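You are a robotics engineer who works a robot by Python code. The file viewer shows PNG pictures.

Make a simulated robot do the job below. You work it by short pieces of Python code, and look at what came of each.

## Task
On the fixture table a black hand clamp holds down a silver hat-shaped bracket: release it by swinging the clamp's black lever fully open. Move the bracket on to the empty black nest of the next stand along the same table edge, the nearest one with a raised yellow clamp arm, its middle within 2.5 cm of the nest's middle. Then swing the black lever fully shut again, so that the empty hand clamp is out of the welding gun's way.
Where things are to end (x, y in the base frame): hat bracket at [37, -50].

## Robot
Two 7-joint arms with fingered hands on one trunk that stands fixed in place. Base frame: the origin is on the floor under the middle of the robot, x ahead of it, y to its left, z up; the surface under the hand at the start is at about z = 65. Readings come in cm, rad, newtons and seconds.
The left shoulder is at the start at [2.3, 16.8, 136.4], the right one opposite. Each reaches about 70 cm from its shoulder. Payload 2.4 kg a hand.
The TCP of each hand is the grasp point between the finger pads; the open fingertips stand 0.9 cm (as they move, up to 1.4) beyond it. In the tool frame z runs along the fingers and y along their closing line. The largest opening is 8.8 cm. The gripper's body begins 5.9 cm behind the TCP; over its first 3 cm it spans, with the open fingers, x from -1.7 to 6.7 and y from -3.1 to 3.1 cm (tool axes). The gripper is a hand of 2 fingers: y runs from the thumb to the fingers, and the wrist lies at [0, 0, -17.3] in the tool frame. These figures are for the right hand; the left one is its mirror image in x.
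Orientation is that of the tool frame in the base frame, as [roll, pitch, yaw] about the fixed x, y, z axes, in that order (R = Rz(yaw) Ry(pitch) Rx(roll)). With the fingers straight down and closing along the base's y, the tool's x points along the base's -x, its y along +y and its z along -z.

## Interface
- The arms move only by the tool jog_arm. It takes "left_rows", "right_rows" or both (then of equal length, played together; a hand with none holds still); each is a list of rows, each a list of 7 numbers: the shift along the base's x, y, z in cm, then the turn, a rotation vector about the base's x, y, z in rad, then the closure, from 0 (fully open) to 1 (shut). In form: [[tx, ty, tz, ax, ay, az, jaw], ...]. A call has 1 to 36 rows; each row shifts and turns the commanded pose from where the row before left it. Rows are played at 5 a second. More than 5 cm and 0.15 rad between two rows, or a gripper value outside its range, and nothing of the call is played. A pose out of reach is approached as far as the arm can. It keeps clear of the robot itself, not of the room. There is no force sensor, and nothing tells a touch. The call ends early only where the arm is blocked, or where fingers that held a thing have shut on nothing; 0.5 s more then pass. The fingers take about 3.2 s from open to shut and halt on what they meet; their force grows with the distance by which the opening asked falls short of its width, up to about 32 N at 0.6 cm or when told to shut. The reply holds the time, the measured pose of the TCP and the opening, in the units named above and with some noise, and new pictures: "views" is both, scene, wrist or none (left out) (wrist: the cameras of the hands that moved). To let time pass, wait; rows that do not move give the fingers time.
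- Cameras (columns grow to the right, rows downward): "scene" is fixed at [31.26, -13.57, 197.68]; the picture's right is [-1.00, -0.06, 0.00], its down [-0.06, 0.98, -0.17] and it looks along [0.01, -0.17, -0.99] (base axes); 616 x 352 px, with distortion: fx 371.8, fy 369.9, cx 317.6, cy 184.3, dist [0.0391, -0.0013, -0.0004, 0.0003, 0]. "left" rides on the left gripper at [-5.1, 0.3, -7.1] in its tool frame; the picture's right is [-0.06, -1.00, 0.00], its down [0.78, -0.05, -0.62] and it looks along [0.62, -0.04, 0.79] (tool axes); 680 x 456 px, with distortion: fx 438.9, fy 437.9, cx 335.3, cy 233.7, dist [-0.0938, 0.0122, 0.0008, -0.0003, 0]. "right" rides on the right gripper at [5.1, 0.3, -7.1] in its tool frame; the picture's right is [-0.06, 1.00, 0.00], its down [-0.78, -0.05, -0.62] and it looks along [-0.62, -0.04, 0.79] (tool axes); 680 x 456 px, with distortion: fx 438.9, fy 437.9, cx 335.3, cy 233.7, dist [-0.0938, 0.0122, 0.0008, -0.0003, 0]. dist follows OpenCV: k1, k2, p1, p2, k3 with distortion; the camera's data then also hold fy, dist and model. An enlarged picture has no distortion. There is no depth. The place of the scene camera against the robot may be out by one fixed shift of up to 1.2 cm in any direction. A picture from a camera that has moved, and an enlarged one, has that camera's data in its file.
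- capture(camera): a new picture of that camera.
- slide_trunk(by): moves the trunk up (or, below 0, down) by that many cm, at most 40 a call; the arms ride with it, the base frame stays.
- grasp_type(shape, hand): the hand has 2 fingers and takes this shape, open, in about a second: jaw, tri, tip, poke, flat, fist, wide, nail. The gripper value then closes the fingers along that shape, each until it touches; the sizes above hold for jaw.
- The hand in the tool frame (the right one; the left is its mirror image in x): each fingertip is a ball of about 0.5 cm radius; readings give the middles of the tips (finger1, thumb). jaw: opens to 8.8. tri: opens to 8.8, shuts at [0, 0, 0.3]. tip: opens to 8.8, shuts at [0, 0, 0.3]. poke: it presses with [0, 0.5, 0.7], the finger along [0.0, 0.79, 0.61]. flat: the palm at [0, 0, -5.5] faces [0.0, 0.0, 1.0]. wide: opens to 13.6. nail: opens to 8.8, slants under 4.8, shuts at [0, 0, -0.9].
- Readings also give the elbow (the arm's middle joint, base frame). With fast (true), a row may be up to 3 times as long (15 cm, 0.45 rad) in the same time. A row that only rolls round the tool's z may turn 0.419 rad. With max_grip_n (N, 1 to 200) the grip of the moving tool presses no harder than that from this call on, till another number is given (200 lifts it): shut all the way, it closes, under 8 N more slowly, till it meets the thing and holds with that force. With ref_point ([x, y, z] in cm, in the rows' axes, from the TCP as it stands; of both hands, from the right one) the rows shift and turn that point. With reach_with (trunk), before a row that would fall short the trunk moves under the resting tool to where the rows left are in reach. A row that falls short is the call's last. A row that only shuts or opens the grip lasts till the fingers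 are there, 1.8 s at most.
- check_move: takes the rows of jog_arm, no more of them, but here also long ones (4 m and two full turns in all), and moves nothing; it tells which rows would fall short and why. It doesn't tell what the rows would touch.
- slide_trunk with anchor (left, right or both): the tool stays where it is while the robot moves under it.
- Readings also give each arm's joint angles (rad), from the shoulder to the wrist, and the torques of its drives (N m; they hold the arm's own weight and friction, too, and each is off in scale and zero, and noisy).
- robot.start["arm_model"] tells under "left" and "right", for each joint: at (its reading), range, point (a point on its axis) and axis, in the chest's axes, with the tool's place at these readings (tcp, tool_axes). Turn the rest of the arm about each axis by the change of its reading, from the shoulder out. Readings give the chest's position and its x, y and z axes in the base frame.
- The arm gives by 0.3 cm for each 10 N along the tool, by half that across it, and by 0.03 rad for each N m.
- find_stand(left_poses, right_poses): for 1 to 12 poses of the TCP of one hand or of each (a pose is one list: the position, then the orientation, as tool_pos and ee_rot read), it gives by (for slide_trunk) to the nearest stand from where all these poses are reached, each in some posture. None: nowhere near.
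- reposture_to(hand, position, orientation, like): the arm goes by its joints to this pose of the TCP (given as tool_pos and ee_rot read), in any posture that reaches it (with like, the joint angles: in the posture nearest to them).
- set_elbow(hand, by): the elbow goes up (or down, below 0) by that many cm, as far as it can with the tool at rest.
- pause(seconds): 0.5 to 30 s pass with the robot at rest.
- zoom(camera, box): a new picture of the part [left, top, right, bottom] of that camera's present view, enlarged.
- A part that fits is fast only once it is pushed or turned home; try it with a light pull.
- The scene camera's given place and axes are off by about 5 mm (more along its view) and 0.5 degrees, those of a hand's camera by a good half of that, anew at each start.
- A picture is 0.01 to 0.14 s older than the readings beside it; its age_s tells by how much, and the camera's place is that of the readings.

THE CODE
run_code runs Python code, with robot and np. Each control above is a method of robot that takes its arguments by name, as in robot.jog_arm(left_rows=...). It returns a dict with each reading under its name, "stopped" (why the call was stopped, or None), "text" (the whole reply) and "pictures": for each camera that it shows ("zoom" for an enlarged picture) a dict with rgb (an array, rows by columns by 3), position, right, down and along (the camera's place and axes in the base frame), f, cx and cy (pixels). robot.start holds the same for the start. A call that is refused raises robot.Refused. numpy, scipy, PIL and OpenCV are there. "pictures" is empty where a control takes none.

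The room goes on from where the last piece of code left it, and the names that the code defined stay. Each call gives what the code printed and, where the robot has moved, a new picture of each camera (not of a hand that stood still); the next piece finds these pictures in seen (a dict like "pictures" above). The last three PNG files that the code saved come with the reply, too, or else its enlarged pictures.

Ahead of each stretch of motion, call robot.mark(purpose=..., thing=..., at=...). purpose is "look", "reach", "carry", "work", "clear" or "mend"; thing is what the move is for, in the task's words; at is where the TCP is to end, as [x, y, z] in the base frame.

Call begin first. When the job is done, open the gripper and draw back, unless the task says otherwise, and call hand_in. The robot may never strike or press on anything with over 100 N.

Request:
begin()

```text
The code runs in /workdir/runs/start0.
t: 0.0
left_tool_pos: [41.42, -1.56, 138.42]
left_ee_rot: [3.14, 0.0, -3.139]
left_width: 8.78
left_shape: jaw
left_fingertips: [[-0.02, 4.91, 0.31], [-0.02, -4.99, 0.27]]
left_joint angles: [1.95, 0.133, -1.386, 1.126, -1.328, 1.925, -0.497]
left_joint torques: [9.52, 0.74, 3.3, -0.24, 0.01, 0.0, 0.0]
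left_elbow: [27.66, 17.55, 146.52]
right_tool_pos: [28.38, -34.99, 132.58]
right_ee_rot: [3.14, 0.0, 3.139]
right_width: 8.79
right_shape: jaw
right_fingertips: [[0.03, 4.93, 0.43], [-0.08, -4.89, 0.29]]
right_joint angles: [0.073, 1.88, 0.225, 1.932, 1.965, -1.717, -1.154]
right_joint torques: [2.35, 8.43, 2.8, -1.06, -0.13, -0.02, -0.13]
right_elbow: [4.28, -42.23, 145.31]
trunk travel left (down, up): [-59.2, 25.7]
chest position: [0.75, -0.2, 136.37]
chest axes: [[0.9999, -0.0004, -0.0148], [0.0004, 1.0, 0.0016], [0.0148, -0.0016, 0.9999]]
at 0 s; pictures: scene, right, left
```

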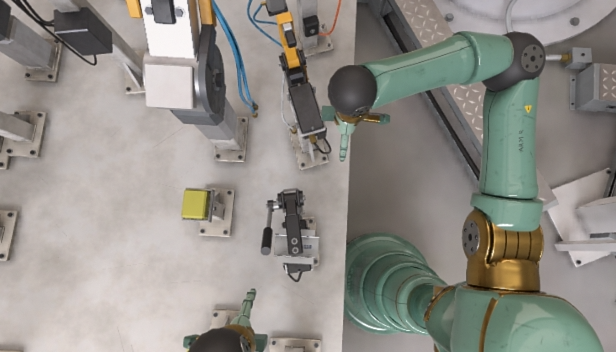

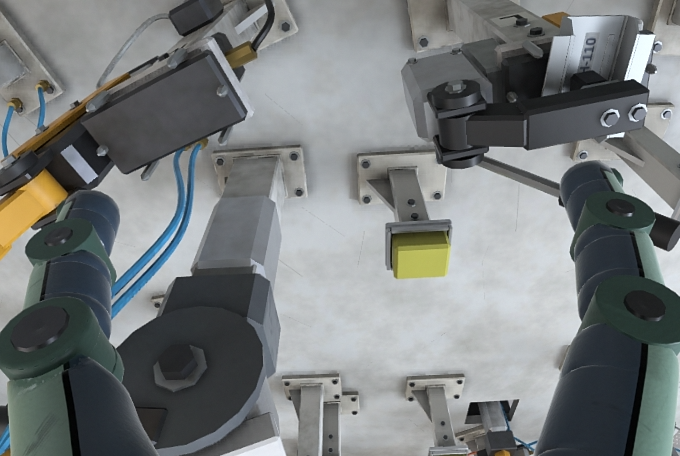

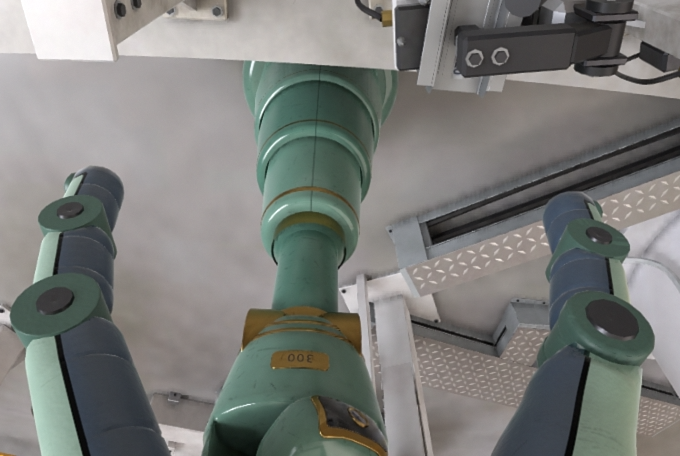

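```python
import pprint
from PIL import Image
S=robot.start
print(S.keys())
pprint.pprint(S['arm_model'])
for k,p in S['pictures'].items():
    print(k,{a:b for a,b in p.items() if a!='rgb'})
z1=robot.zoom(camera='scene',box=[240,175,345,290])
z2=robot.zoom(camera='right',box=[390,0,680,260])
z3=robot.zoom(camera='left',box=[370,0,680,130])
```

```text
dict_keys(['stopped', 'text', 't', 'left_tool_pos', 'left_ee_rot', 'left_width', 'left_shape', 'left_fingertips', 'left_joint angles', 'left_joint torques', 'left_elbow', 'right_tool_pos', 'right_ee_rot', 'right_width', 'right_shape', 'right_fingertips', 'right_joint angles', 'right_joint torques', 'right_elbow', 'trunk travel left (down, up)', 'chest position', 'chest axes', 'pictures', 'arm_model'])
{'left': {'at': [1.94883,
                 0.13282,
                 -1.38666,
                 1.12644,
                 -1.32802,
                 1.92562,
                 -0.49812],
          'axis': [[0.0, -1.0, 0.0016],
                   [-0.3717, 0.0015, 0.9284],
                   [-0.9202, -0.133, -0.3682],
                   [0.3879, -0.183, -0.9034],
                   [-0.4432, 0.8223, -0.3569],
                   [0.8777, 0.479, 0.0137],
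                   [-0.0169, 0.0023, 0.9999]],
          'point': [[1.62, 10.6, 0.02],
                    [1.62, 17.0, 0.01],
                    [9.08, 18.08, 3.0],
                    [26.64, 17.93, 10.57],
                    [32.4, 12.84, 14.07],
                    [39.93, -1.12, 20.13],
                    [40.02, -1.13, 14.63]],
          'range': [[-1.15192, 2.96706],
                    [-0.40143, 2.56563],
                    [-2.56563, 2.56563],
                    [0.03491, 2.51327],
                    [-2.86234, 2.86234],
                    [-2.00713, 2.00713],
                    [-3.00197, 3.00197]],
          'slides': [False, False, False, False, False, False, False],
          'tcp': [40.22, -1.16, 2.82],
          'tool_axes': [[-0.9999, -0.0015, -0.0168],
                        [-0.0014, 1.0, -0.0024],
                        [0.0169, -0.0023, -0.9999]]},
 'right': {'at': [0.07418,
                  1.88059,
                  0.22515,
                  1.93121,
                  1.96472,
                  -1.71758,
                  -1.15436],
           'axis': [[0.0, -1.0, 0.0016],
                    [-0.997, -0.0001, -0.0769],
                    [-0.0235, -0.9519, 0.3055],
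                    [-0.2939, 0.2986, 0.908],
                    [0.9024, 0.3999, 0.1606],
                    [0.4038, -0.9148, 0.0089],
                    [0.0168, -0.0024, -0.9999]],
           'point': [[1.62, -10.15, 0.05],
                     [1.62, -16.56, 0.06],
                     [1.42, -24.28, 2.54],
                     [3.61, -42.11, 9.11],
                     [11.68, -41.3, 11.46],
                     [27.0, -34.51, 14.18],
                     [27.09, -34.52, 8.68]],
           'range': [[-1.15192, 2.96706],
                     [-0.40143, 2.56563],
                     [-2.56563, 2.56563],
                     [0.03491, 2.51327],
                     [-2.86234, 2.86234],
                     [-2.00713, 2.00713],
                     [-3.00197, 3.00197]],
           'slides': [False, False, False, False, False, False, False],
           'tcp': [27.29, -34.55, -3.12],
           'tool_axes': [[-0.9999, 0.0007, -0.0168],
                         [0.0007, 1.0, -0.0023],
                         [0.0168, -0.0024, -0.9999]]}}
scene {'position': array([ 31.26, -13.57, 197.68]), 'right': array([-0.9983, -0.0582,  0.    ]), 'down': array([-0.0574,  0.9844, -0.1664]), 'along': array([ 0.0097, -0.1662, -0.9861]), 'f': 371.8, 'cx': 317.6, 'cy': 184.3, 'fy': 369.9, 'dist': array([ 0.0391, -0.0013, -0.0004,  0.0003,  0.    ]), 'model': 'radial', 'age_s': 0.019}
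right {'position': array([ 23.07, -34.67, 139.6 ]), 'right': array([6.29e-02, 9.98e-01, 4.00e-04]), 'down': array([ 0.7844, -0.0496,  0.6182]), 'along': array([ 0.6171, -0.0385, -0.786 ]), 'f': 438.9, 'cx': 335.3, 'cy': 233.7, 'fy': 437.9, 'dist': array([-0.0938,  0.0122,  0.0008, -0.0003,  0.    ]), 'model': 'radial', 'age_s': 0.048}
left {'position': array([ 46.43,  -1.28, 145.79]), 'right': array([ 6.480e-02, -9.979e-01, -5.000e-04]), 'down': array([-0.7833, -0.0511,  0.6196]), 'along': array([-0.6183, -0.0397, -0.7849]), 'f': 438.9, 'cx': 335.3, 'cy': 233.7, 'fy': 437.9, 'dist': array([-0.0938,  0.0122,  0.0008, -0.0003,  0.    ]), 'model': 'radial', 'age_s': 0.023}
at 0 s; pictures: 002_zoom.png, 003_zoom.png, 004_zoom.png
```

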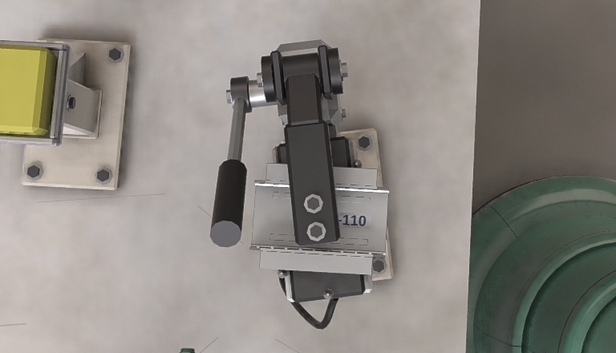

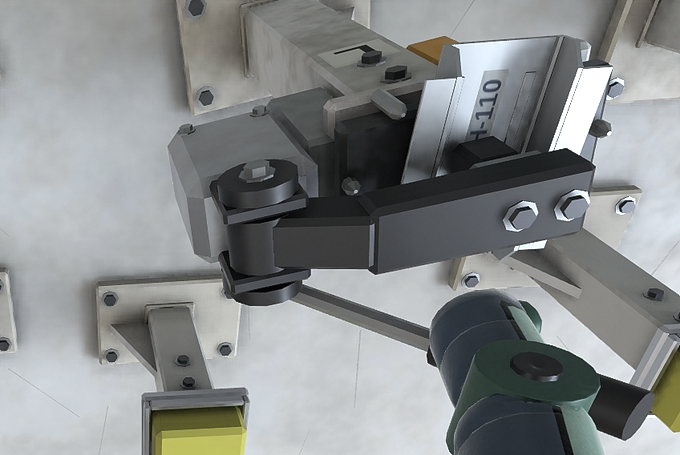

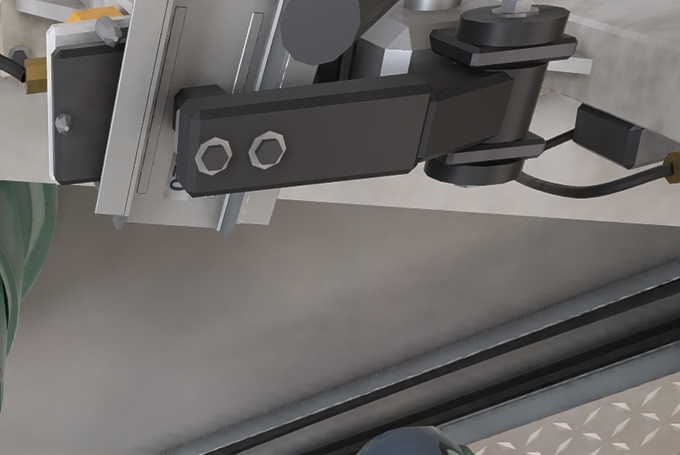

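```python
import cv2
def ray(p,u,v):
    if p.get('dist') is not None and np.any(np.array(p['dist'])!=0):
        K=np.array([[p['f'],0,p['cx']],[0,p.get('fy',p['f']),p['cy']],[0,0,1]])
        x,y=cv2.undistortPoints(np.array([[[u,v]]],float),K,np.array(p['dist'],float))[0,0]
    else:
        x=(u-p['cx'])/p['f'];y=(v-p['cy'])/p.get('fy',p['f'])
    d=np.array(p['along'])+x*np.array(p['right'])+y*np.array(p['down'])
    return np.array(p['position'],float),d/np.linalg.norm(d)
def tri(*obs):
    A=np.zeros((3,3));b=np.zeros(3);rs=[]
    for p,u,v in obs:
        o,d=ray(p,u,v);M=np.eye(3)-np.outer(d,d);A+=M;b+=M@o;rs.append((o,M))
    X=np.linalg.solve(A,b)
    return X.round(2),[round(float(np.linalg.norm(M@(X-o))),2) for o,M in rs]
def atz(p,u,v,z):
    o,d=ray(p,u,v);return (o+d*(z-o[2])/d[2]).round(2)
def proj(p,X):
    X=np.atleast_2d(np.array(X,float))-np.array(p['position'])
    x=X@np.array(p['right'])/(X@np.array(p['along']));y=X@np.array(p['down'])/(X@np.array(p['along']))
    if p.get('dist') is not None:
        k1,k2,p1,p2,k3=p['dist'];r2=x*x+y*y;s=1+k1*r2+k2*r2*r2
        x,y=x*s+2*p1*x*y+p2*(r2+2*x*x),y*s+p1*(r2+2*y*y)+2*p2*x*y
    return np.c_[p['cx']+p['f']*x,p['cy']+p.get('fy',p['f'])*y]
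def Z(cam,box): return robot.zoom(camera=cam,box=box)['pictures']['zoom']
Z1,Z2,Z3=[z['pictures']['zoom'] for z in (z1,z2,z3)]
for p in (Z1,Z2,Z3): print({a:b for a,b in p.items() if a!='rgb'})
Z4=Z('scene',[250,210,330,290])
Z5=Z('scene',[260,55,360,175])
Z6=Z('right',[0,0,300,230])
```

```text
{'position': array([ 31.26, -13.57, 197.68]), 'right': array([-0.9983, -0.0582,  0.    ]), 'down': array([-0.0574,  0.9844, -0.1664]), 'along': array([ 0.0097, -0.1662, -0.9861]), 'f': 1138.4, 'cx': 384.6, 'cy': 28.5, 'age_s': 0.019}
{'position': array([ 23.07, -34.67, 139.6 ]), 'right': array([6.29e-02, 9.98e-01, 4.00e-04]), 'down': array([ 0.7844, -0.0496,  0.6182]), 'along': array([ 0.6171, -0.0385, -0.786 ]), 'f': 700.6, 'cx': 61.3, 'cy': 411.0, 'age_s': 0.048}
{'position': array([ 46.43,  -1.28, 145.79]), 'right': array([ 6.480e-02, -9.979e-01, -5.000e-04]), 'down': array([-0.7833, -0.0511,  0.6196]), 'along': array([-0.6183, -0.0397, -0.7849]), 'f': 868.5, 'cx': -69.2, 'cy': 513.5, 'age_s': 0.023}
at 0 s; pictures: 005_zoom.png, 006_zoom.png, 007_zoom.png
```

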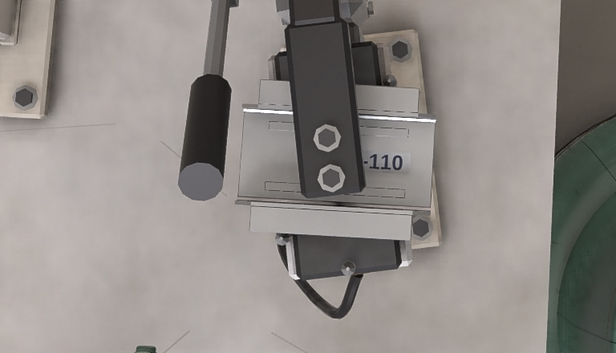

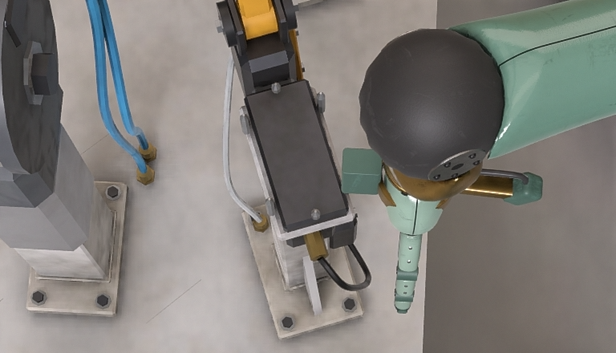

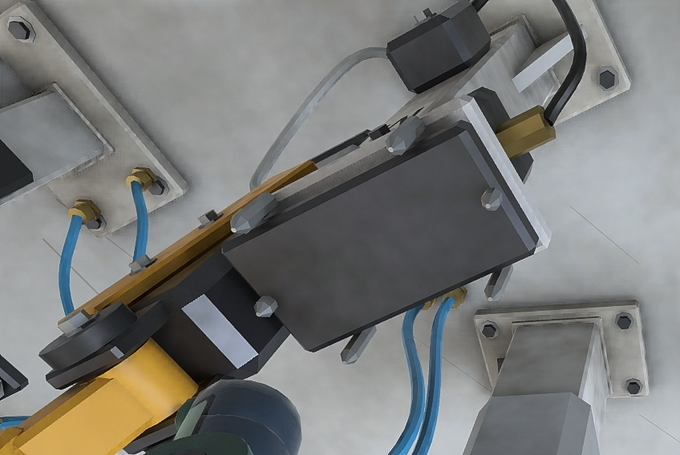

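```python
print('bolt1',tri((Z1,314,203),(Z2,522,216),(Z3,268,150)))
print('bolt2',tri((Z1,316,232),(Z2,574,207),(Z3,213,158)))
print('bolt1 s-r',tri((Z1,314,203),(Z2,522,216)),'s-l',tri((Z1,314,203),(Z3,268,150)),'rl',tri((Z2,522,216),(Z3,268,150)))
print('lever end',tri((Z1,225,233),(Z3,320,24)), tri((Z1,225,233),(Z2,637,417)),tri((Z1,225,233),(Z2,637,417),(Z3,320,24)))
print('grip start',tri((Z1,233,165),(Z2,434,344)))
print('arm pivot nut -x',tri((Z1,346,69),(Z2,257,168)))
print('nest pin +y',tri((Z5,315,213),(Z6,489,203)))
print('nest pin -y',tri((Z5,276,87),(Z6,262,309)))
print('side pin',tri((Z5,321,96),(Z6,234,228)))
print('side pin2',tri((Z5,243,118),(Z6,346,361)))
print('corner',tri((Z5,246,99),(Z6,313,351)),tri((Z5,281,227),(Z6,534,250)),tri((Z5,308,80),(Z6,224,252)),tri((Z5,345,209),(Z6,466,129)))
Z7=Z('scene',[250,180,310,230])
Z8=Z('right',[420,100,680,270])
Z9=Z('right',[520,0,680,150])
```

```text
bolt1 (array([ 36.94, -14.93, 109.68]), [0.41, 0.11, 0.49])
bolt2 (array([ 36.6 , -12.8 , 109.77]), [0.42, 0.09, 0.44])
bolt1 s-r (array([ 36.86, -14.66, 109.34]), [0.13, 0.13]) s-l (array([ 37.03, -14.86, 110.09]), [0.44, 0.44]) rl (array([ 37.03, -15.13, 109.73]), [0.28, 0.28])
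lever end (array([ 42.5 , -12.29, 118.  ]), [0.37, 0.37]) (array([ 42.4 , -12.15, 117.16]), [0.11, 0.11]) (array([ 42.46, -12.39, 117.4 ]), [0.36, 0.13, 0.44])
grip start (array([ 43.18, -17.16, 109.95]), [0.11, 0.11])
arm pivot nut -x (array([ 35.29, -25.73, 105.39]), [0.22, 0.22])
nest pin +y (array([ 34.37, -43.8 , 106.87]), [0.35, 0.35])
nest pin -y (array([ 38.27, -54.68, 107.79]), [0.32, 0.32])
side pin (array([ 34.22, -53.6 , 108.92]), [0.36, 0.36])
side pin2 (array([ 40.95, -51.66, 108.01]), [0.39, 0.39])
corner (array([ 40.94, -53.77, 106.91]), [0.27, 0.27]) (array([ 37.36, -42.91, 104.87]), [0.26, 0.26]) (array([ 35.55, -55.35, 107.8 ]), [0.19, 0.19]) (array([ 31.79, -44.62, 105.45]), [0.19, 0.19])
at 0 s; pictures: 008_zoom.png, 009_zoom.png, 010_zoom.png
```

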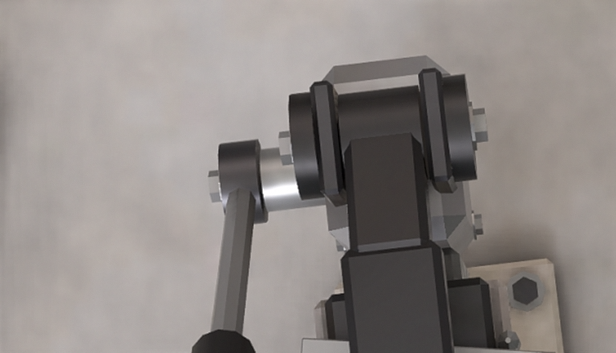

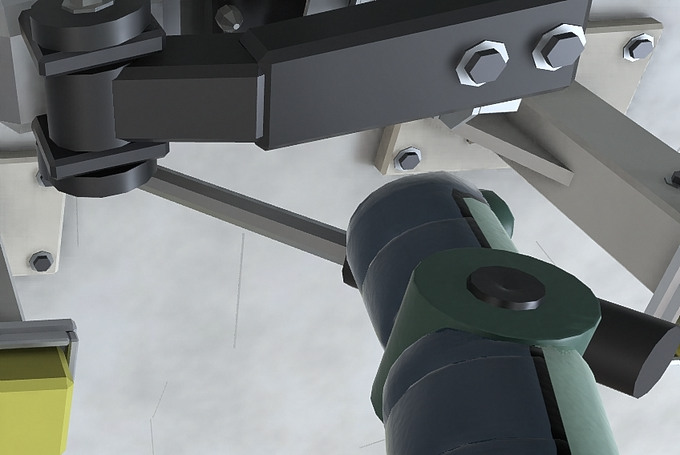

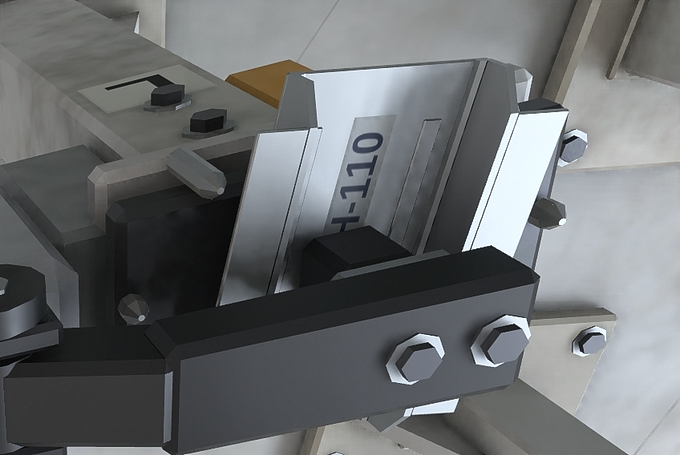

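```python
def mosaic(cam,box,scale):
    base=robot.capture(camera=cam)['pictures'][cam]
    H,W=base['rgb'].shape[:2]
    l,t,r,b=box
    f=base['f']*scale
    out=np.zeros((int((b-t)*scale),int((r-l)*scale),3),np.uint8)
    cx=(base['cx']-l)*scale;cy=(base['cy']-t)*scale
    tw,th=W/scale,H/scale
    nx=max(1,int(np.ceil((r-l-tw)/(tw*0.85)))+1);ny=max(1,int(np.ceil((b-t-th)/(th*0.85)))+1)
    for x0 in np.linspace(l,max(l,r-tw),nx):
        for y0 in np.linspace(t,max(t,b-th),ny):
            xa=min(max(x0,0),W-tw);ya=min(max(y0,0),H-th)
            p=Z(cam,[int(xa),int(ya),int(xa+tw),int(ya+th)])
            s=f/p['f']
            M=np.array([[s,0,cx-s*p['cx']],[0,s,cy-s*p['cy']]])
            w=cv2.warpAffine(p['rgb'],M,out.shape[1::-1],flags=cv2.INTER_CUBIC,borderMode=cv2.BORDER_REPLICATE)
            m=cv2.warpAffine(np.ones(p['rgb'].shape[:2],np.uint8),M,out.shape[1::-1],flags=cv2.INTER_NEAREST)>0
            out[m]=w[m]
    return dict(rgb=out,position=p['position'],right=p['right'],down=p['down'],along=p['along'],f=f,cx=cx,cy=cy)
def save(p,name): Image.fromarray(p['rgb'] if isinstance(p,dict) else p).save(name)
MS=mosaic('scene',[0,0,616,352],2.4);save(MS,'ms.png')
MR=mosaic('right',[-20,-15,700,470],2);save(MR,'mr.png')
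MC=mosaic('scene',[235,170,355,300],8);save(MC,'mc.png')
```

```text
at 0 s; pictures: ms.png, mr.png, mc.png
```

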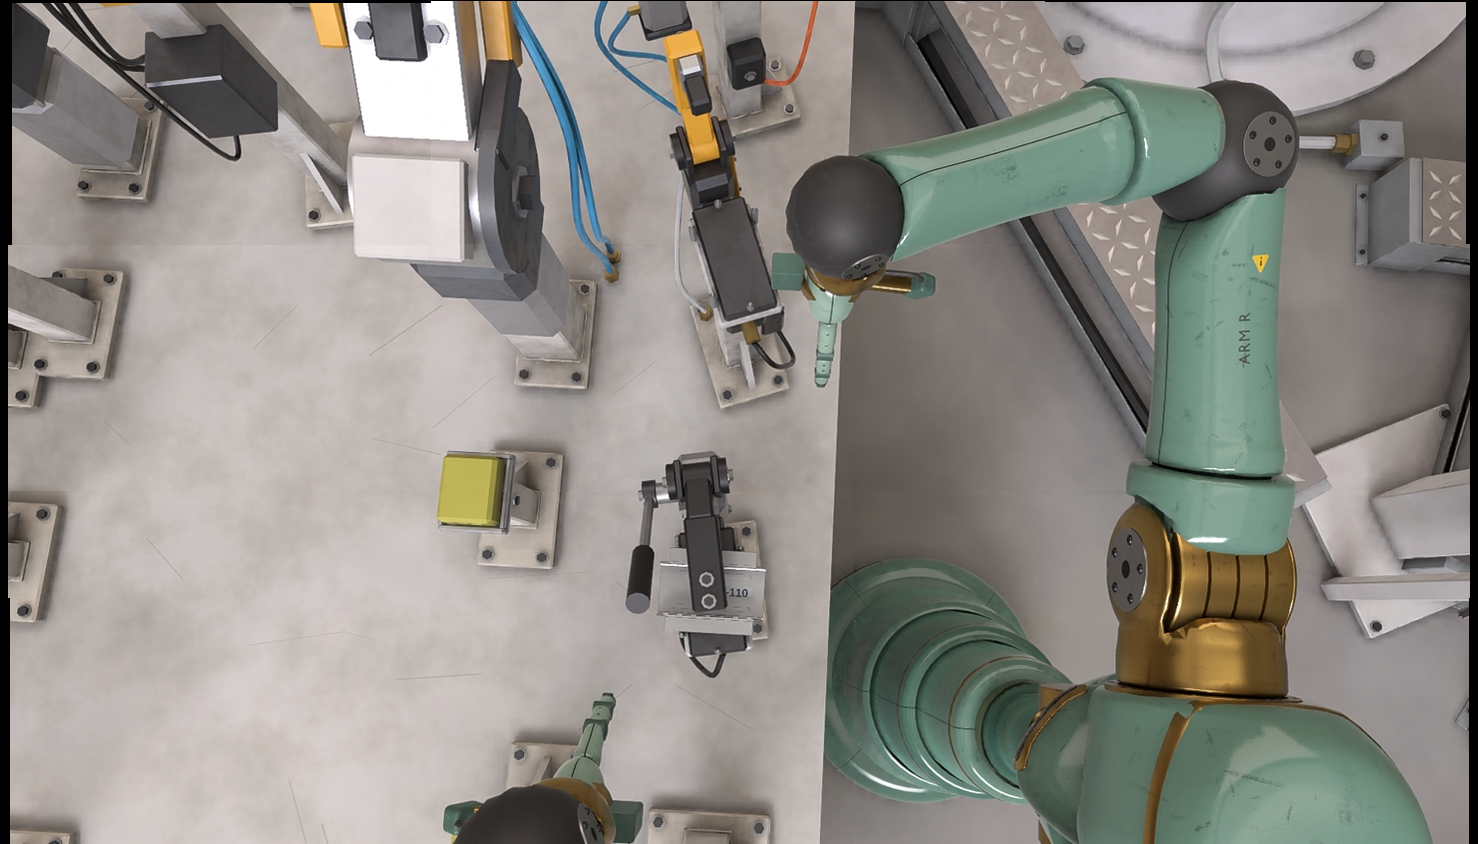

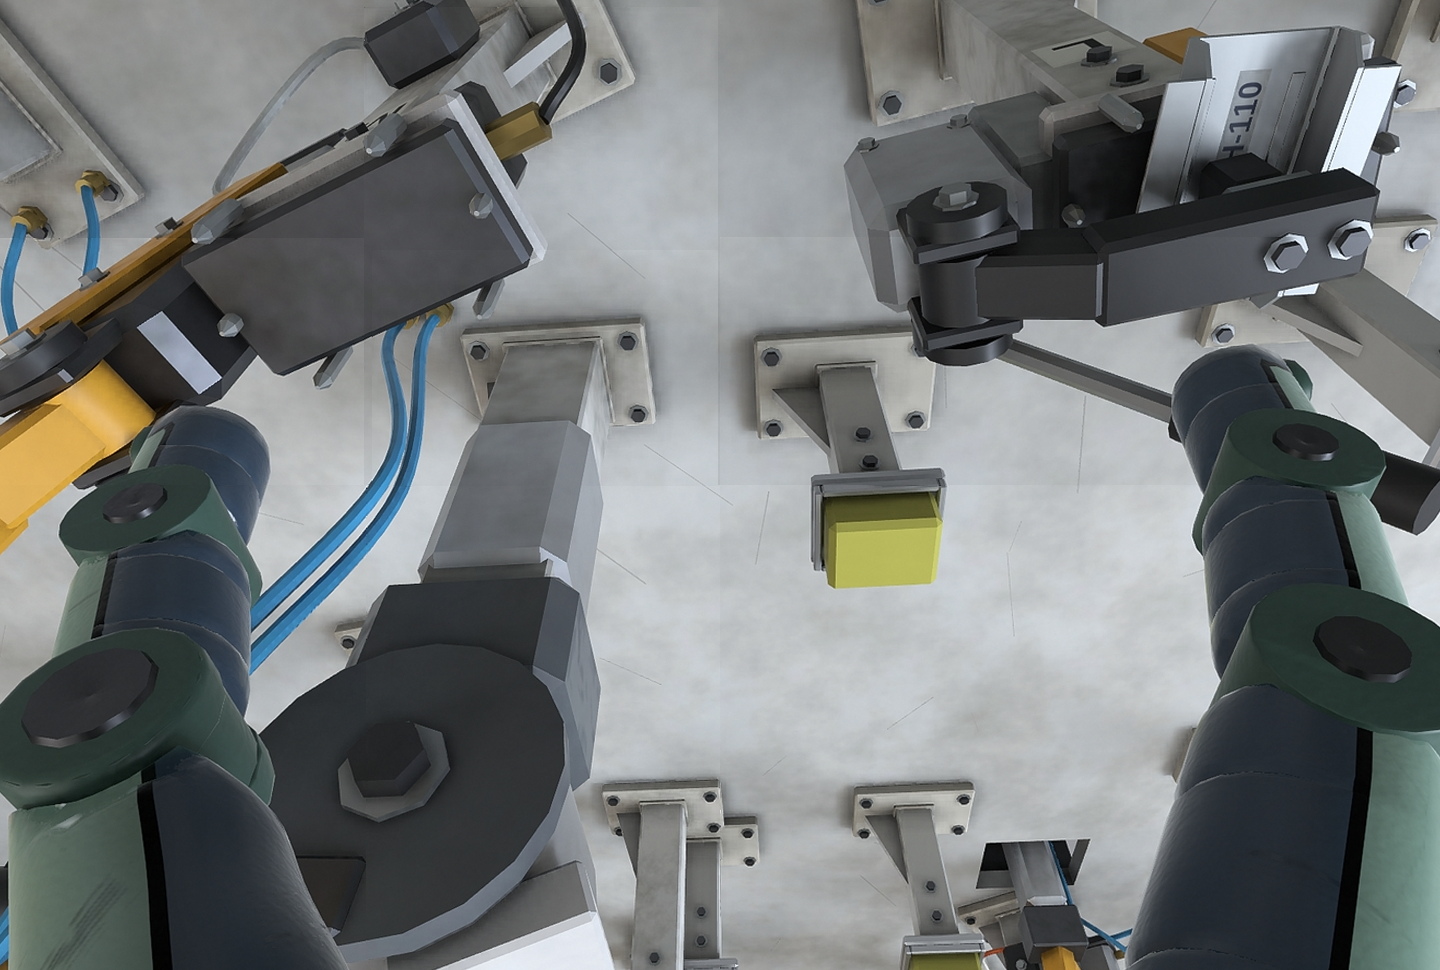

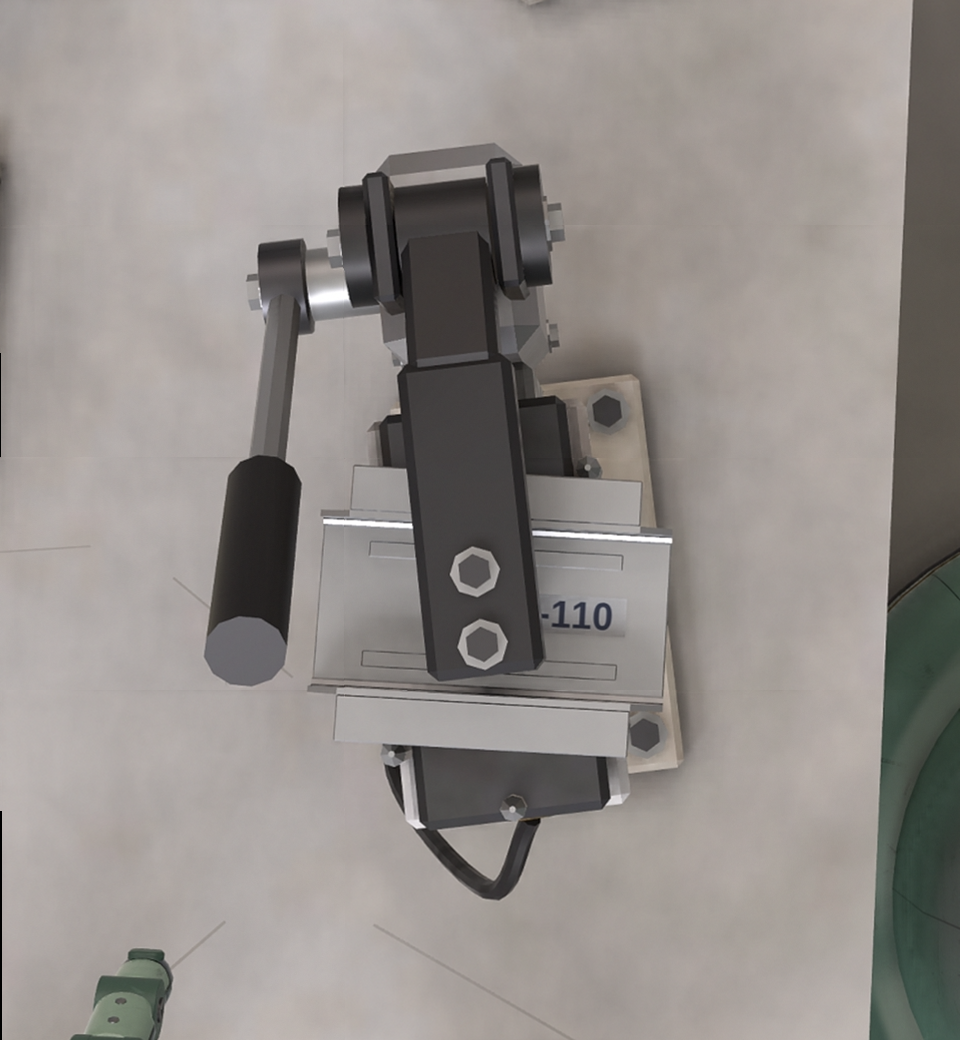

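```python
ML=mosaic('left',[380,-15,700,125],4.5);save(ML,'ml.png')
MR2=mosaic('right',[395,-10,705,265],4);save(MR2,'mr2.png')
MT=mosaic('scene',[255,5,375,175],7);save(MT,'mt.png')
```

```text
at 0 s; pictures: ml.png, mr2.png, mt.png
```

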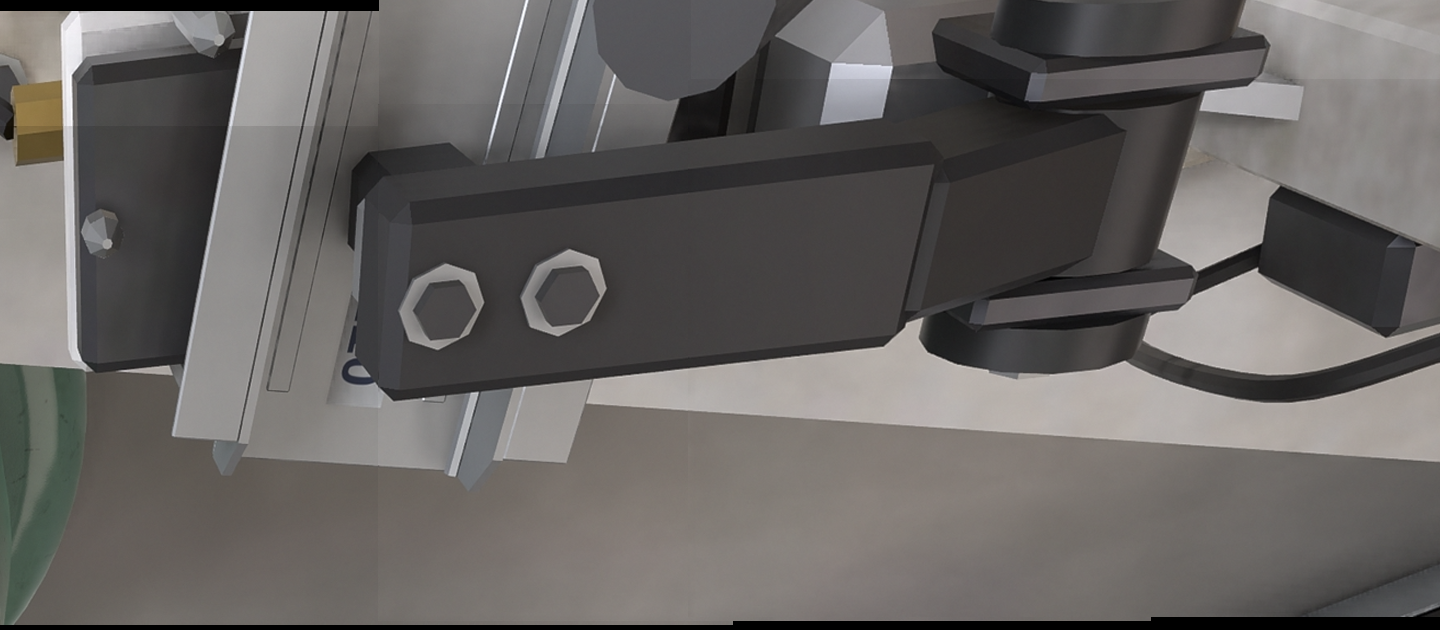

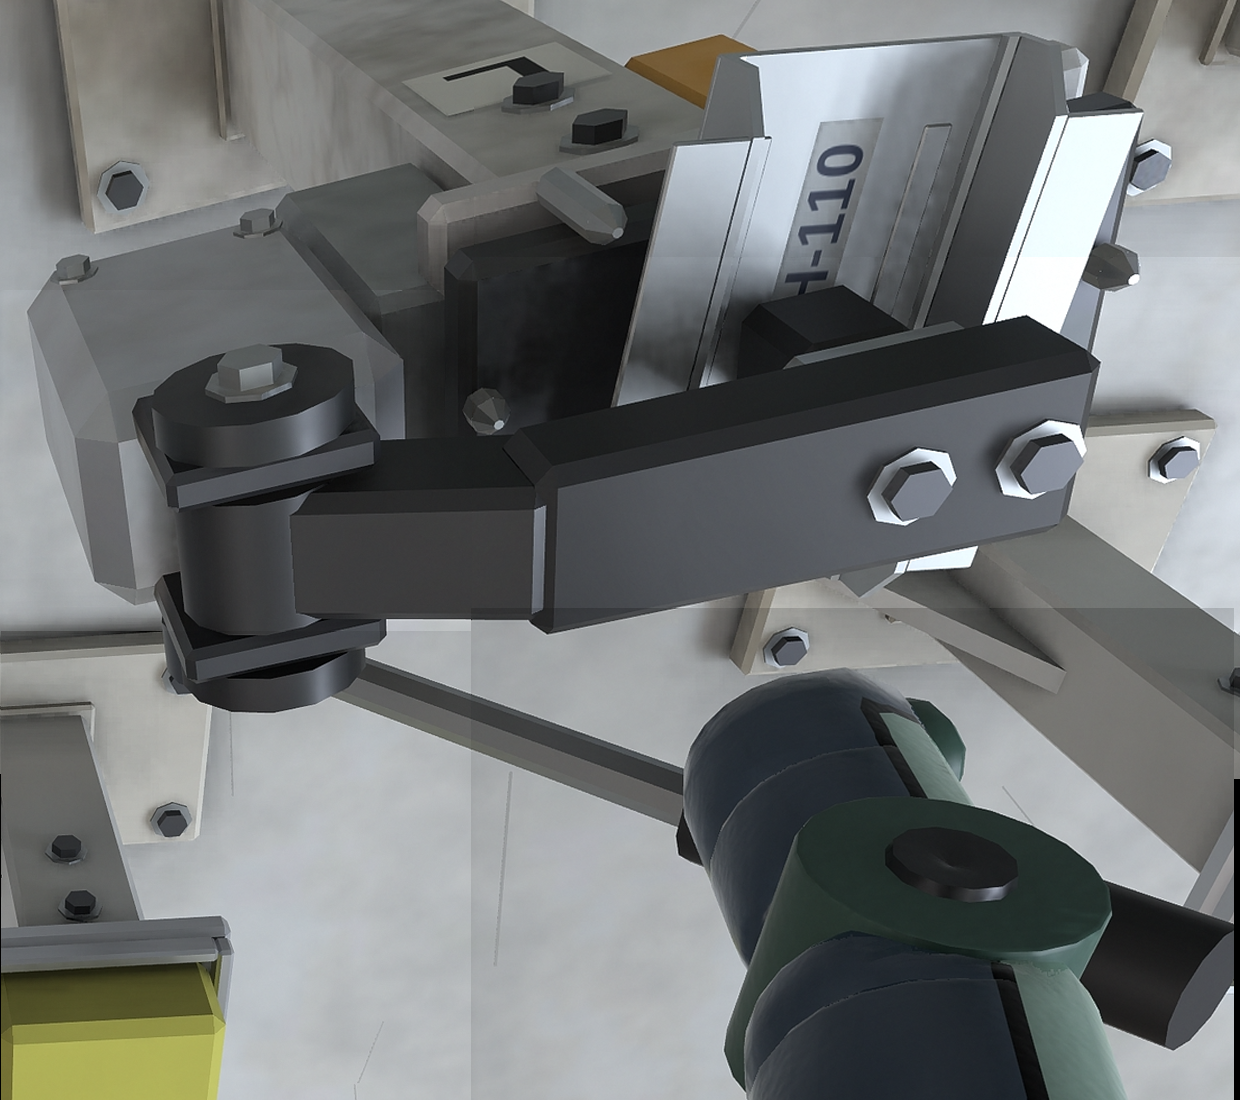

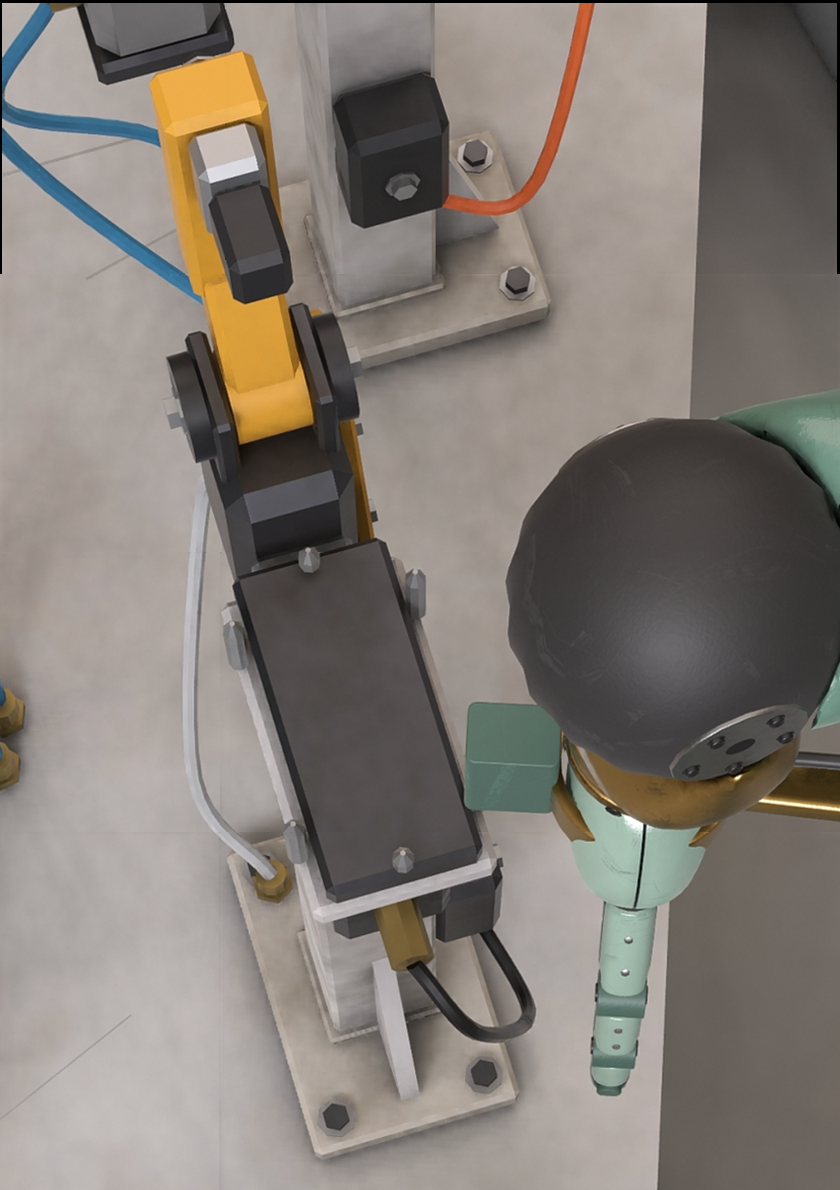

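```python
from scipy.spatial.transform import Rotation as Rot
from scipy.optimize import least_squares
for p in (MS,MC,MT,Z1,Z4,Z5,Z7): p['cam']='s'
for p in (MR,MR2,Z2,Z6,Z8,Z9): p['cam']='r'
for p in (ML,Z3): p['cam']='l'
OBS={
'bolt1':[(MC,475,571),(MR2,919,491),(ML,566,295)],
'bolt2':[(MC,483,645),(MR2,1051,464),(ML,444,309)],
'pinE+':[(MC,513,809),(MR2,1134,280),(ML,107,244)],
'pinS-':[(MC,591,467),(MR2,618,232)],
'pinS+':[(MC,391,754),(ML,219,40)],
'fl--':[(MC,642,482),(MR2,674,146),(ML,567,462)],
'fl-+':[(MC,626,757),(MR2,1142,112),(ML,173,436)],
'fl++':[(MC,334,739),(MR2,971,567)],
'armc1':[(MC,409,376),(MR2,553,618),(ML,932,165)],
'armc2':[(MC,503,367),(MR2,557,488),(ML,899,336)],
'tpinE+':[(MT,403,859),(Z6,489,206)],
'tpinE-':[(MT,308,552),(Z6,260,313)],
'tpinS1':[(MT,415,573),(Z6,233,229)],
'tpinS2':[(MT,232,624),(Z6,344,361)],
'tpinS3':[(MT,292,826),(Z6,492,298)],
'b1':[(MS,552,462),(MR,771,358)],
'b2':[(MS,488,554),(MR2,172,823)],
'b3':[(MS,584,288),(MR,478,352)],
'b4':[(MS,577,377),(MR,627,342)],
'b5':[(MS,524,374),(MR,638,414)],
'b6':[(MT,336,1116),(Z6,607,78)],
'b7':[(MS,519,752),(MR2,790,650)],
'b8':[(MS,92,367),(MR,710,797)],
'b9':[(MS,109,278),(MR,614,800)],
'b10':[(MS,42,514),(MR,866,803)],
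'b11':[(MS,23,610),(MR,961,799)],
'b12':[(MS,659,819),(MR2,1179,461)],
}
CAL={k:np.zeros(6) for k in 'srl'}
def cor(p,c=None):
    c=CAL[p['cam']] if c is None else c
    B=np.c_[p['right'],p['down'],p['along']]
    B2=B@Rot.from_rotvec(c[3:]).as_matrix()
    q=dict(p);q['position']=np.array(p['position'])+B@c[:3];q['right'],q['down'],q['along']=B2.T
    return q
def bundle():
    names=list(OBS)
    X0=np.array([tri(*OBS[n])[0] for n in names])
    def res(x):
        c=dict(zip('srl',x[:18].reshape(3,6)));X=x[18:].reshape(-1,3);r=[]
        for n,P in zip(names,X):
            for p,u,v in OBS[n]:
                sig=0.0008 if p['cam']=='s' else 0.0015
                r+=list((proj(cor(p,c[p['cam']]),P)[0]-[u,v])/p['f']/sig)
        zb=np.array([P[2] for n,P in zip(names,X) if n[0]=='b' and n[1].isdigit()])
        r+=list((zb-zb.mean())/0.15)
        r+=list(c['s']/np.r_[.8,.8,1,[.008]*3])
        for k in 'rl': r+=list(c[k]/np.r_[.25,.25,.3,[.005]*3])
        return np.array(r)
    s=least_squares(res,np.r_[np.zeros(18),X0.ravel()],loss='soft_l1')
    for k,c in zip('srl',s.x[:18].reshape(3,6)): CAL[k]=c;print(k,c.round(4))
    print('cost',s.cost)
    for n in names: print(n,*T(*OBS[n]))
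def T(*obs): return tri(*[(cor(p),u,v) for p,u,v in obs])
bundle()
print('tips', proj(cor(MT),[28.35,-30.06,132.2]),proj(cor(MC),[41.44,-6.55,138.15]))
print('lever end',T((MC,245,651),(MR2,1207,987),(ML,685,12)))
```

```text
s [-3.518e-01  3.530e-02 -4.021e-01  8.500e-03 -1.000e-04  1.500e-03]
r [-0.0458  0.1114  0.0427 -0.0061 -0.0021  0.0014]
l [-0.0512  0.0597  0.2254  0.0008  0.0007 -0.0007]
cost 128.53500687959703
bolt1 [ 37.17 -15.15 109.99] [0.05, 0.04, 0.03]
bolt2 [ 36.8  -13.06 110.05] [0.03, 0.05, 0.03]
pinE+ [ 35.92  -8.12 103.59] [0.0, 0.01, 0.01]
pinS- [ 34.17 -18.77 103.98] [0.04, 0.04]
pinS+ [ 39.76  -9.57 104.03] [0.02, 0.02]
fl-- [ 32.52 -18.33 104.51] [0.02, 0.04, 0.04]
fl-+ [ 32.51  -9.93 104.54] [0.01, 0.01, 0.01]
fl++ [ 41.47  -9.95 104.74] [0.03, 0.03]
armc1 [ 39.54 -20.82 109.5 ] [0.03, 0.03, 0.01]
armc2 [ 36.81 -21.31 109.64] [0.08, 0.06, 0.03]
tpinE+ [ 34.67 -44.09 107.49] [0.07, 0.07]
tpinE- [ 38.9  -55.72 107.39] [0.03, 0.03]
tpinS1 [ 34.86 -54.98 107.74] [0.0, 0.0]
tpinS2 [ 41.49 -52.63 107.63] [0.02, 0.02]
tpinS3 [ 38.76 -44.98 107.61] [0.03, 0.03]
b1 [ 63.64 -31.78  68.59] [0.07, 0.07]
b2 [ 71.59 -17.9   68.48] [0.08, 0.08]
b3 [ 61.39 -58.64  68.48] [0.05, 0.05]
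b4 [ 61.15 -44.77  68.6 ] [0.06, 0.06]
b5 [ 69.17 -44.79  68.29] [0.01, 0.01]
b6 [ 38.59 -43.34  68.56] [0.04, 0.04]
b7 [64.21  9.2  68.31] [0.07, 0.07]
b8 [133.49 -42.06  68.9 ] [0.02, 0.02]
b9 [133.54 -55.89  68.84] [0.17, 0.17]
b10 [136.81 -19.9   68.65] [0.0, 0.0]
b11 [137.15  -6.24  68.3 ] [0.1, 0.1]
b12 [45.35 10.93 85.58] [3.43, 3.43]
tips [[ 600.21494577 1076.93217655]] [[137.33832886 972.53953377]]
lever end (array([ 42.58, -12.59, 117.57]), [0.1, 0.08, 0.04])
at 0 s; pictures: none, as the robot has not moved
```

```python
del OBS['b12']
KNOWN=[(MT,609,1074,[28.37,-30.08,132.27]),(MC,144,975,[41.42,-6.55,138.13])]
def bundle(verbose=True):
    names=list(OBS)
    X0=np.array([tri(*OBS[n])[0] for n in names])
    def res(x):
        c=dict(zip('srl',x[:18].reshape(3,6)));X=x[18:].reshape(-1,3);r=[];cache={}
        def cc(p):
            if id(p) not in cache: cache[id(p)]=cor(p,c[p['cam']])
            return cache[id(p)]
        for n,P in zip(names,X):
            for p,u,v in OBS[n]:
                sig=0.0008 if p['cam']=='s' else 0.002
                r+=list((proj(cc(p),P)[0]-[u,v])/p['f']/sig)
        for p,u,v,P in KNOWN: r+=list((proj(cc(p),P)[0]-[u,v])/p['f']/0.0015)
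        zb=np.array([P[2] for n,P in zip(names,X) if n[0]=='b' and n[1].isdigit()])
        r+=list((zb-zb.mean())/0.15)
        r+=list(c['s']/np.r_[.8,.8,1,[.008]*3])
        for k in 'rl': r+=list(c[k]/np.r_[.25,.25,.3,[.005]*3])
        return np.array(r)
    s=least_squares(res,np.r_[np.zeros(18),X0.ravel()],loss='soft_l1')
    for k,c in zip('srl',s.x[:18].reshape(3,6)): CAL[k]=c;print(k,c.round(4))
    print('cost',s.cost)
    if verbose:
        for n in names: print(n,*T(*OBS[n]))
np.set_printoptions(suppress=True,precision=3,linewidth=150)
bundle()
E=T((MC,245,651),(MR2,1207,987),(ML,685,12));print('end',E);E=E[0]
def plane(p,a,b):
    o,d1=ray(cor(p),*a);_,d2=ray(cor(p),*b);n=np.cross(d1,d2);n/=np.linalg.norm(n);return n,n@o
n1,c1=plane(MC,(284,305),(245,651))
n2,c2=plane(MR2,(365,686),(680,797))
print('end off plane2',n2@E-c2)
u=np.cross(n1,n2);u/=np.linalg.norm(u);u*=np.sign(u[2]);print('u',u,'elev',np.degrees(np.arcsin(u[2])),'yaw',np.degrees(np.arctan2(-u[0],u[1])))
o,d=ray(cor(MC),286,288);H=o+d*(c2-n2@o)/(n2@d);print('hub',H,np.linalg.norm(E-H),(E-H)/np.linalg.norm(E-H))
A=lambda p,u,v,z: atz(cor(p),u,v,z)
a1,a2=A(MC,409,376,109.55),A(MC,437,670,109.55);print(a1,a2,np.degrees(np.arctan2(*(a2-a1)[:2])))
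print('handle dia',A(MC,204,651,117.5)-A(MC,287,651,117.5))
print('pivot',T((MC,564,222),(MR2,250,357)), A(MC,328,249,105.7))
print('yellow arm', [A(MT,260,290,z) for z in (115,120,125)])
print('ypivot',T((MT,360,360),(Z6,70,321)))
print('big unit nut',T((MS,534,185),(MR,385,745)))
print('yellow pad',T((MS,497,460),(MR,835,532)))
```

```text
s [-0.525 -0.124 -0.169  0.006 -0.    -0.   ]
r [ 0.038  0.309  0.234 -0.003 -0.001  0.003]
l [-0.036 -0.01   0.138  0.001  0.    -0.001]
cost 8.100374922762413
bolt1 [ 37.3  -15.09 110.09] [0.05, 0.03, 0.03]
bolt2 [ 36.93 -13.01 110.15] [0.03, 0.04, 0.03]
pinE+ [ 36.04  -8.07 103.72] [0.01, 0.01, 0.0]
pinS- [ 34.31 -18.69 104.1 ] [0.03, 0.03]
pinS+ [ 39.87  -9.52 104.14] [0.02, 0.02]
fl-- [ 32.66 -18.26 104.64] [0.02, 0.03, 0.04]
fl-+ [ 32.64  -9.89 104.68] [0.0, 0.01, 0.0]
fl++ [ 41.58  -9.89 104.84] [0.02, 0.02]
armc1 [ 39.66 -20.75 109.59] [0.04, 0.03, 0.02]
armc2 [ 36.94 -21.24 109.74] [0.08, 0.06, 0.03]
tpinE+ [ 34.86 -43.97 107.38] [0.06, 0.06]
tpinE- [ 39.11 -55.6  107.21] [0.02, 0.02]
tpinS1 [ 35.07 -54.88 107.55] [0.01, 0.01]
tpinS2 [ 41.69 -52.51 107.47] [0.01, 0.01]
tpinS3 [ 38.94 -44.85 107.5 ] [0.03, 0.03]
b1 [ 63.79 -31.56  68.31] [0.05, 0.05]
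b2 [ 71.7  -17.67  68.29] [0.07, 0.07]
b3 [ 61.66 -58.54  67.88] [0.05, 0.05]
b4 [ 61.36 -44.59  68.17] [0.04, 0.04]
b5 [ 69.39 -44.6   67.85] [0.02, 0.02]
b6 [ 38.76 -43.19  68.09] [0.0, 0.0]
b7 [64.23  9.38 68.34] [0.08, 0.08]
b8 [133.93 -41.82  68.26] [0.02, 0.02]
b9 [134.02 -55.7   68.14] [0.13, 0.13]
b10 [137.2  -19.6   68.09] [0.03, 0.03]
b11 [137.51  -5.9   67.8 ] [0.13, 0.13]
end (array([ 42.7 , -12.56, 117.63]), [0.09, 0.06, 0.04])
end off plane2 0.12873341025941443
u [-0.094  0.568  0.818] elev 54.83534254194521 yaw 9.37152276387946
hub [ 44.811 -24.166 100.113] 21.118992851849303 [-0.1    0.55   0.829]
[ 39.7  -20.75 109.55] [ 38.25 -12.24 109.55] -9.669637968806672
handle dia [2.2  0.13 0.  ]
pivot (array([ 35.54, -26.08, 106.18]), [0.0, 0.0]) [ 42.86 -24.86 105.7 ]
yellow arm [array([ 40.78, -61.55, 115.  ]), array([ 40.24, -58.66, 120.  ]), array([ 39.69, -55.77, 125.  ])]
ypivot (array([ 37.51, -61.76, 110.13]), [0.06, 0.06])
big unit nut (array([ 56.91, -52.41, 114.69]), [0.37, 0.37])
yellow pad (array([ 64.58, -28.24,  92.12]), [0.17, 0.17])
at 0 s; pictures: none, as the robot has not moved
```

```python
from scipy.spatial.transform import Slerp
ez=np.array([0,0,1.]);yawc=np.radians(9.6)
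av=np.array([np.cos(yawc),np.sin(yawc),0]);fv=np.array([-np.sin(yawc),np.cos(yawc),0])
H=np.array([44.7,-24.25,100.55]);L=20.8
def U(th): th=np.radians(th);return np.cos(th)*fv+np.sin(th)*ez
def TT(th): th=np.radians(th);return np.sin(th)*fv-np.cos(th)*ez
def Rlev(th,tau):
    tau=np.radians(tau);z=-np.cos(tau)*U(th)+np.sin(tau)*av;y=TT(th)
    return Rot.from_matrix(np.c_[np.cross(y,z),y,z])
CMD=dict(p=np.array(S['right_tool_pos'],float),R=Rot.from_euler('xyz',[np.pi,0,np.pi]),j=0.)
def rows_of(poses,start=None):
    s=start or CMD;p,R=s['p'],s['R'];rows=[]
    for p2,R2,j in poses:
        rows.append([float(v) for v in np.r_[np.array(p2)-p,(R2*R.inv()).as_rotvec(),j]]);p,R=np.array(p2),R2
    return rows
def ease(n):
    t=np.arange(1,n+1)/n;return t*t*(3-2*t)
def line(p2,R2,j2,n,start=None):
    s=start or CMD;rv=(R2*s['R'].inv()).as_rotvec()
    return [(s['p']+(np.array(p2)-s['p'])*e,Rot.from_rotvec(rv*e)*s['R'],s['j']+(j2-s['j'])*(i+1)/n) for i,e in enumerate(ease(n))]
def st(pose): return dict(p=np.array(pose[0]),R=pose[1],j=pose[2])
LOG=[]
def show(r):
    Rm=Rot.from_euler('xyz',r['right_ee_rot'])
    print('t',r['t'],'stopped',r['stopped'],'pos',r['right_tool_pos'],'err',np.array(r['right_tool_pos'])-CMD['p'],'rerr',(Rm*CMD['R'].inv()).as_rotvec())
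    for k in ('right_width','right_fingertips','right_joint angles','right_joint torques','right_elbow','chest position'): print(' ',k,r[k])
def go(poses,**kw):
    r=robot.jog_arm(right_rows=rows_of(poses),**kw)
    CMD.update(st(poses[-1]));LOG.append((dict(CMD),r));show(r)
    if r['stopped']: print(r['text'])
    return r
RG=18.3;TAU=22
Rg=Rlev(55,TAU);zg=Rg.apply([0,0,1]);Pg=H+RG*U(55)-0.2*zg;Ppre=Pg-5*zg
print(H+L*U(55),E,Pg,Ppre,'wrist',Ppre-17.3*zg)
ps=line(Ppre,Rg,0.35,12)
test=ps+[(Pg,Rg,0.35)]+[(H+RG*U(t),Rlev(min(t,135),TAU*(1-(t-55)/130)),0.75) for t in range(60,161,5)]
print(robot.check_move(right_rows=rows_of(test))['text'])
```

```text
[ 42.71  -12.487 117.588] [ 42.7  -12.56 117.63] [ 42.858 -13.808 115.692] [ 40.568 -11.499 119.49 ] wrist [ 32.643  -3.508 132.629]
right hand would fall short: row 10, 11, 12, 13, 26, 27, 28, 29, 30, 31, 32, 33, 34 (row 10: joint 1, 2 at its end (1 is at the shoulder); short by 1.7 cm and 0.035 rad; no clear posture reaches the last pose from here; with reach_with the robot looks for a place from which the rows are in reach)
right fingertips at the last pose, as now bent (base frame): [[46.7, -37.4, 110.1], [47.9, -44.3, 103.2]]
at 0 s; pictures: scene
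```

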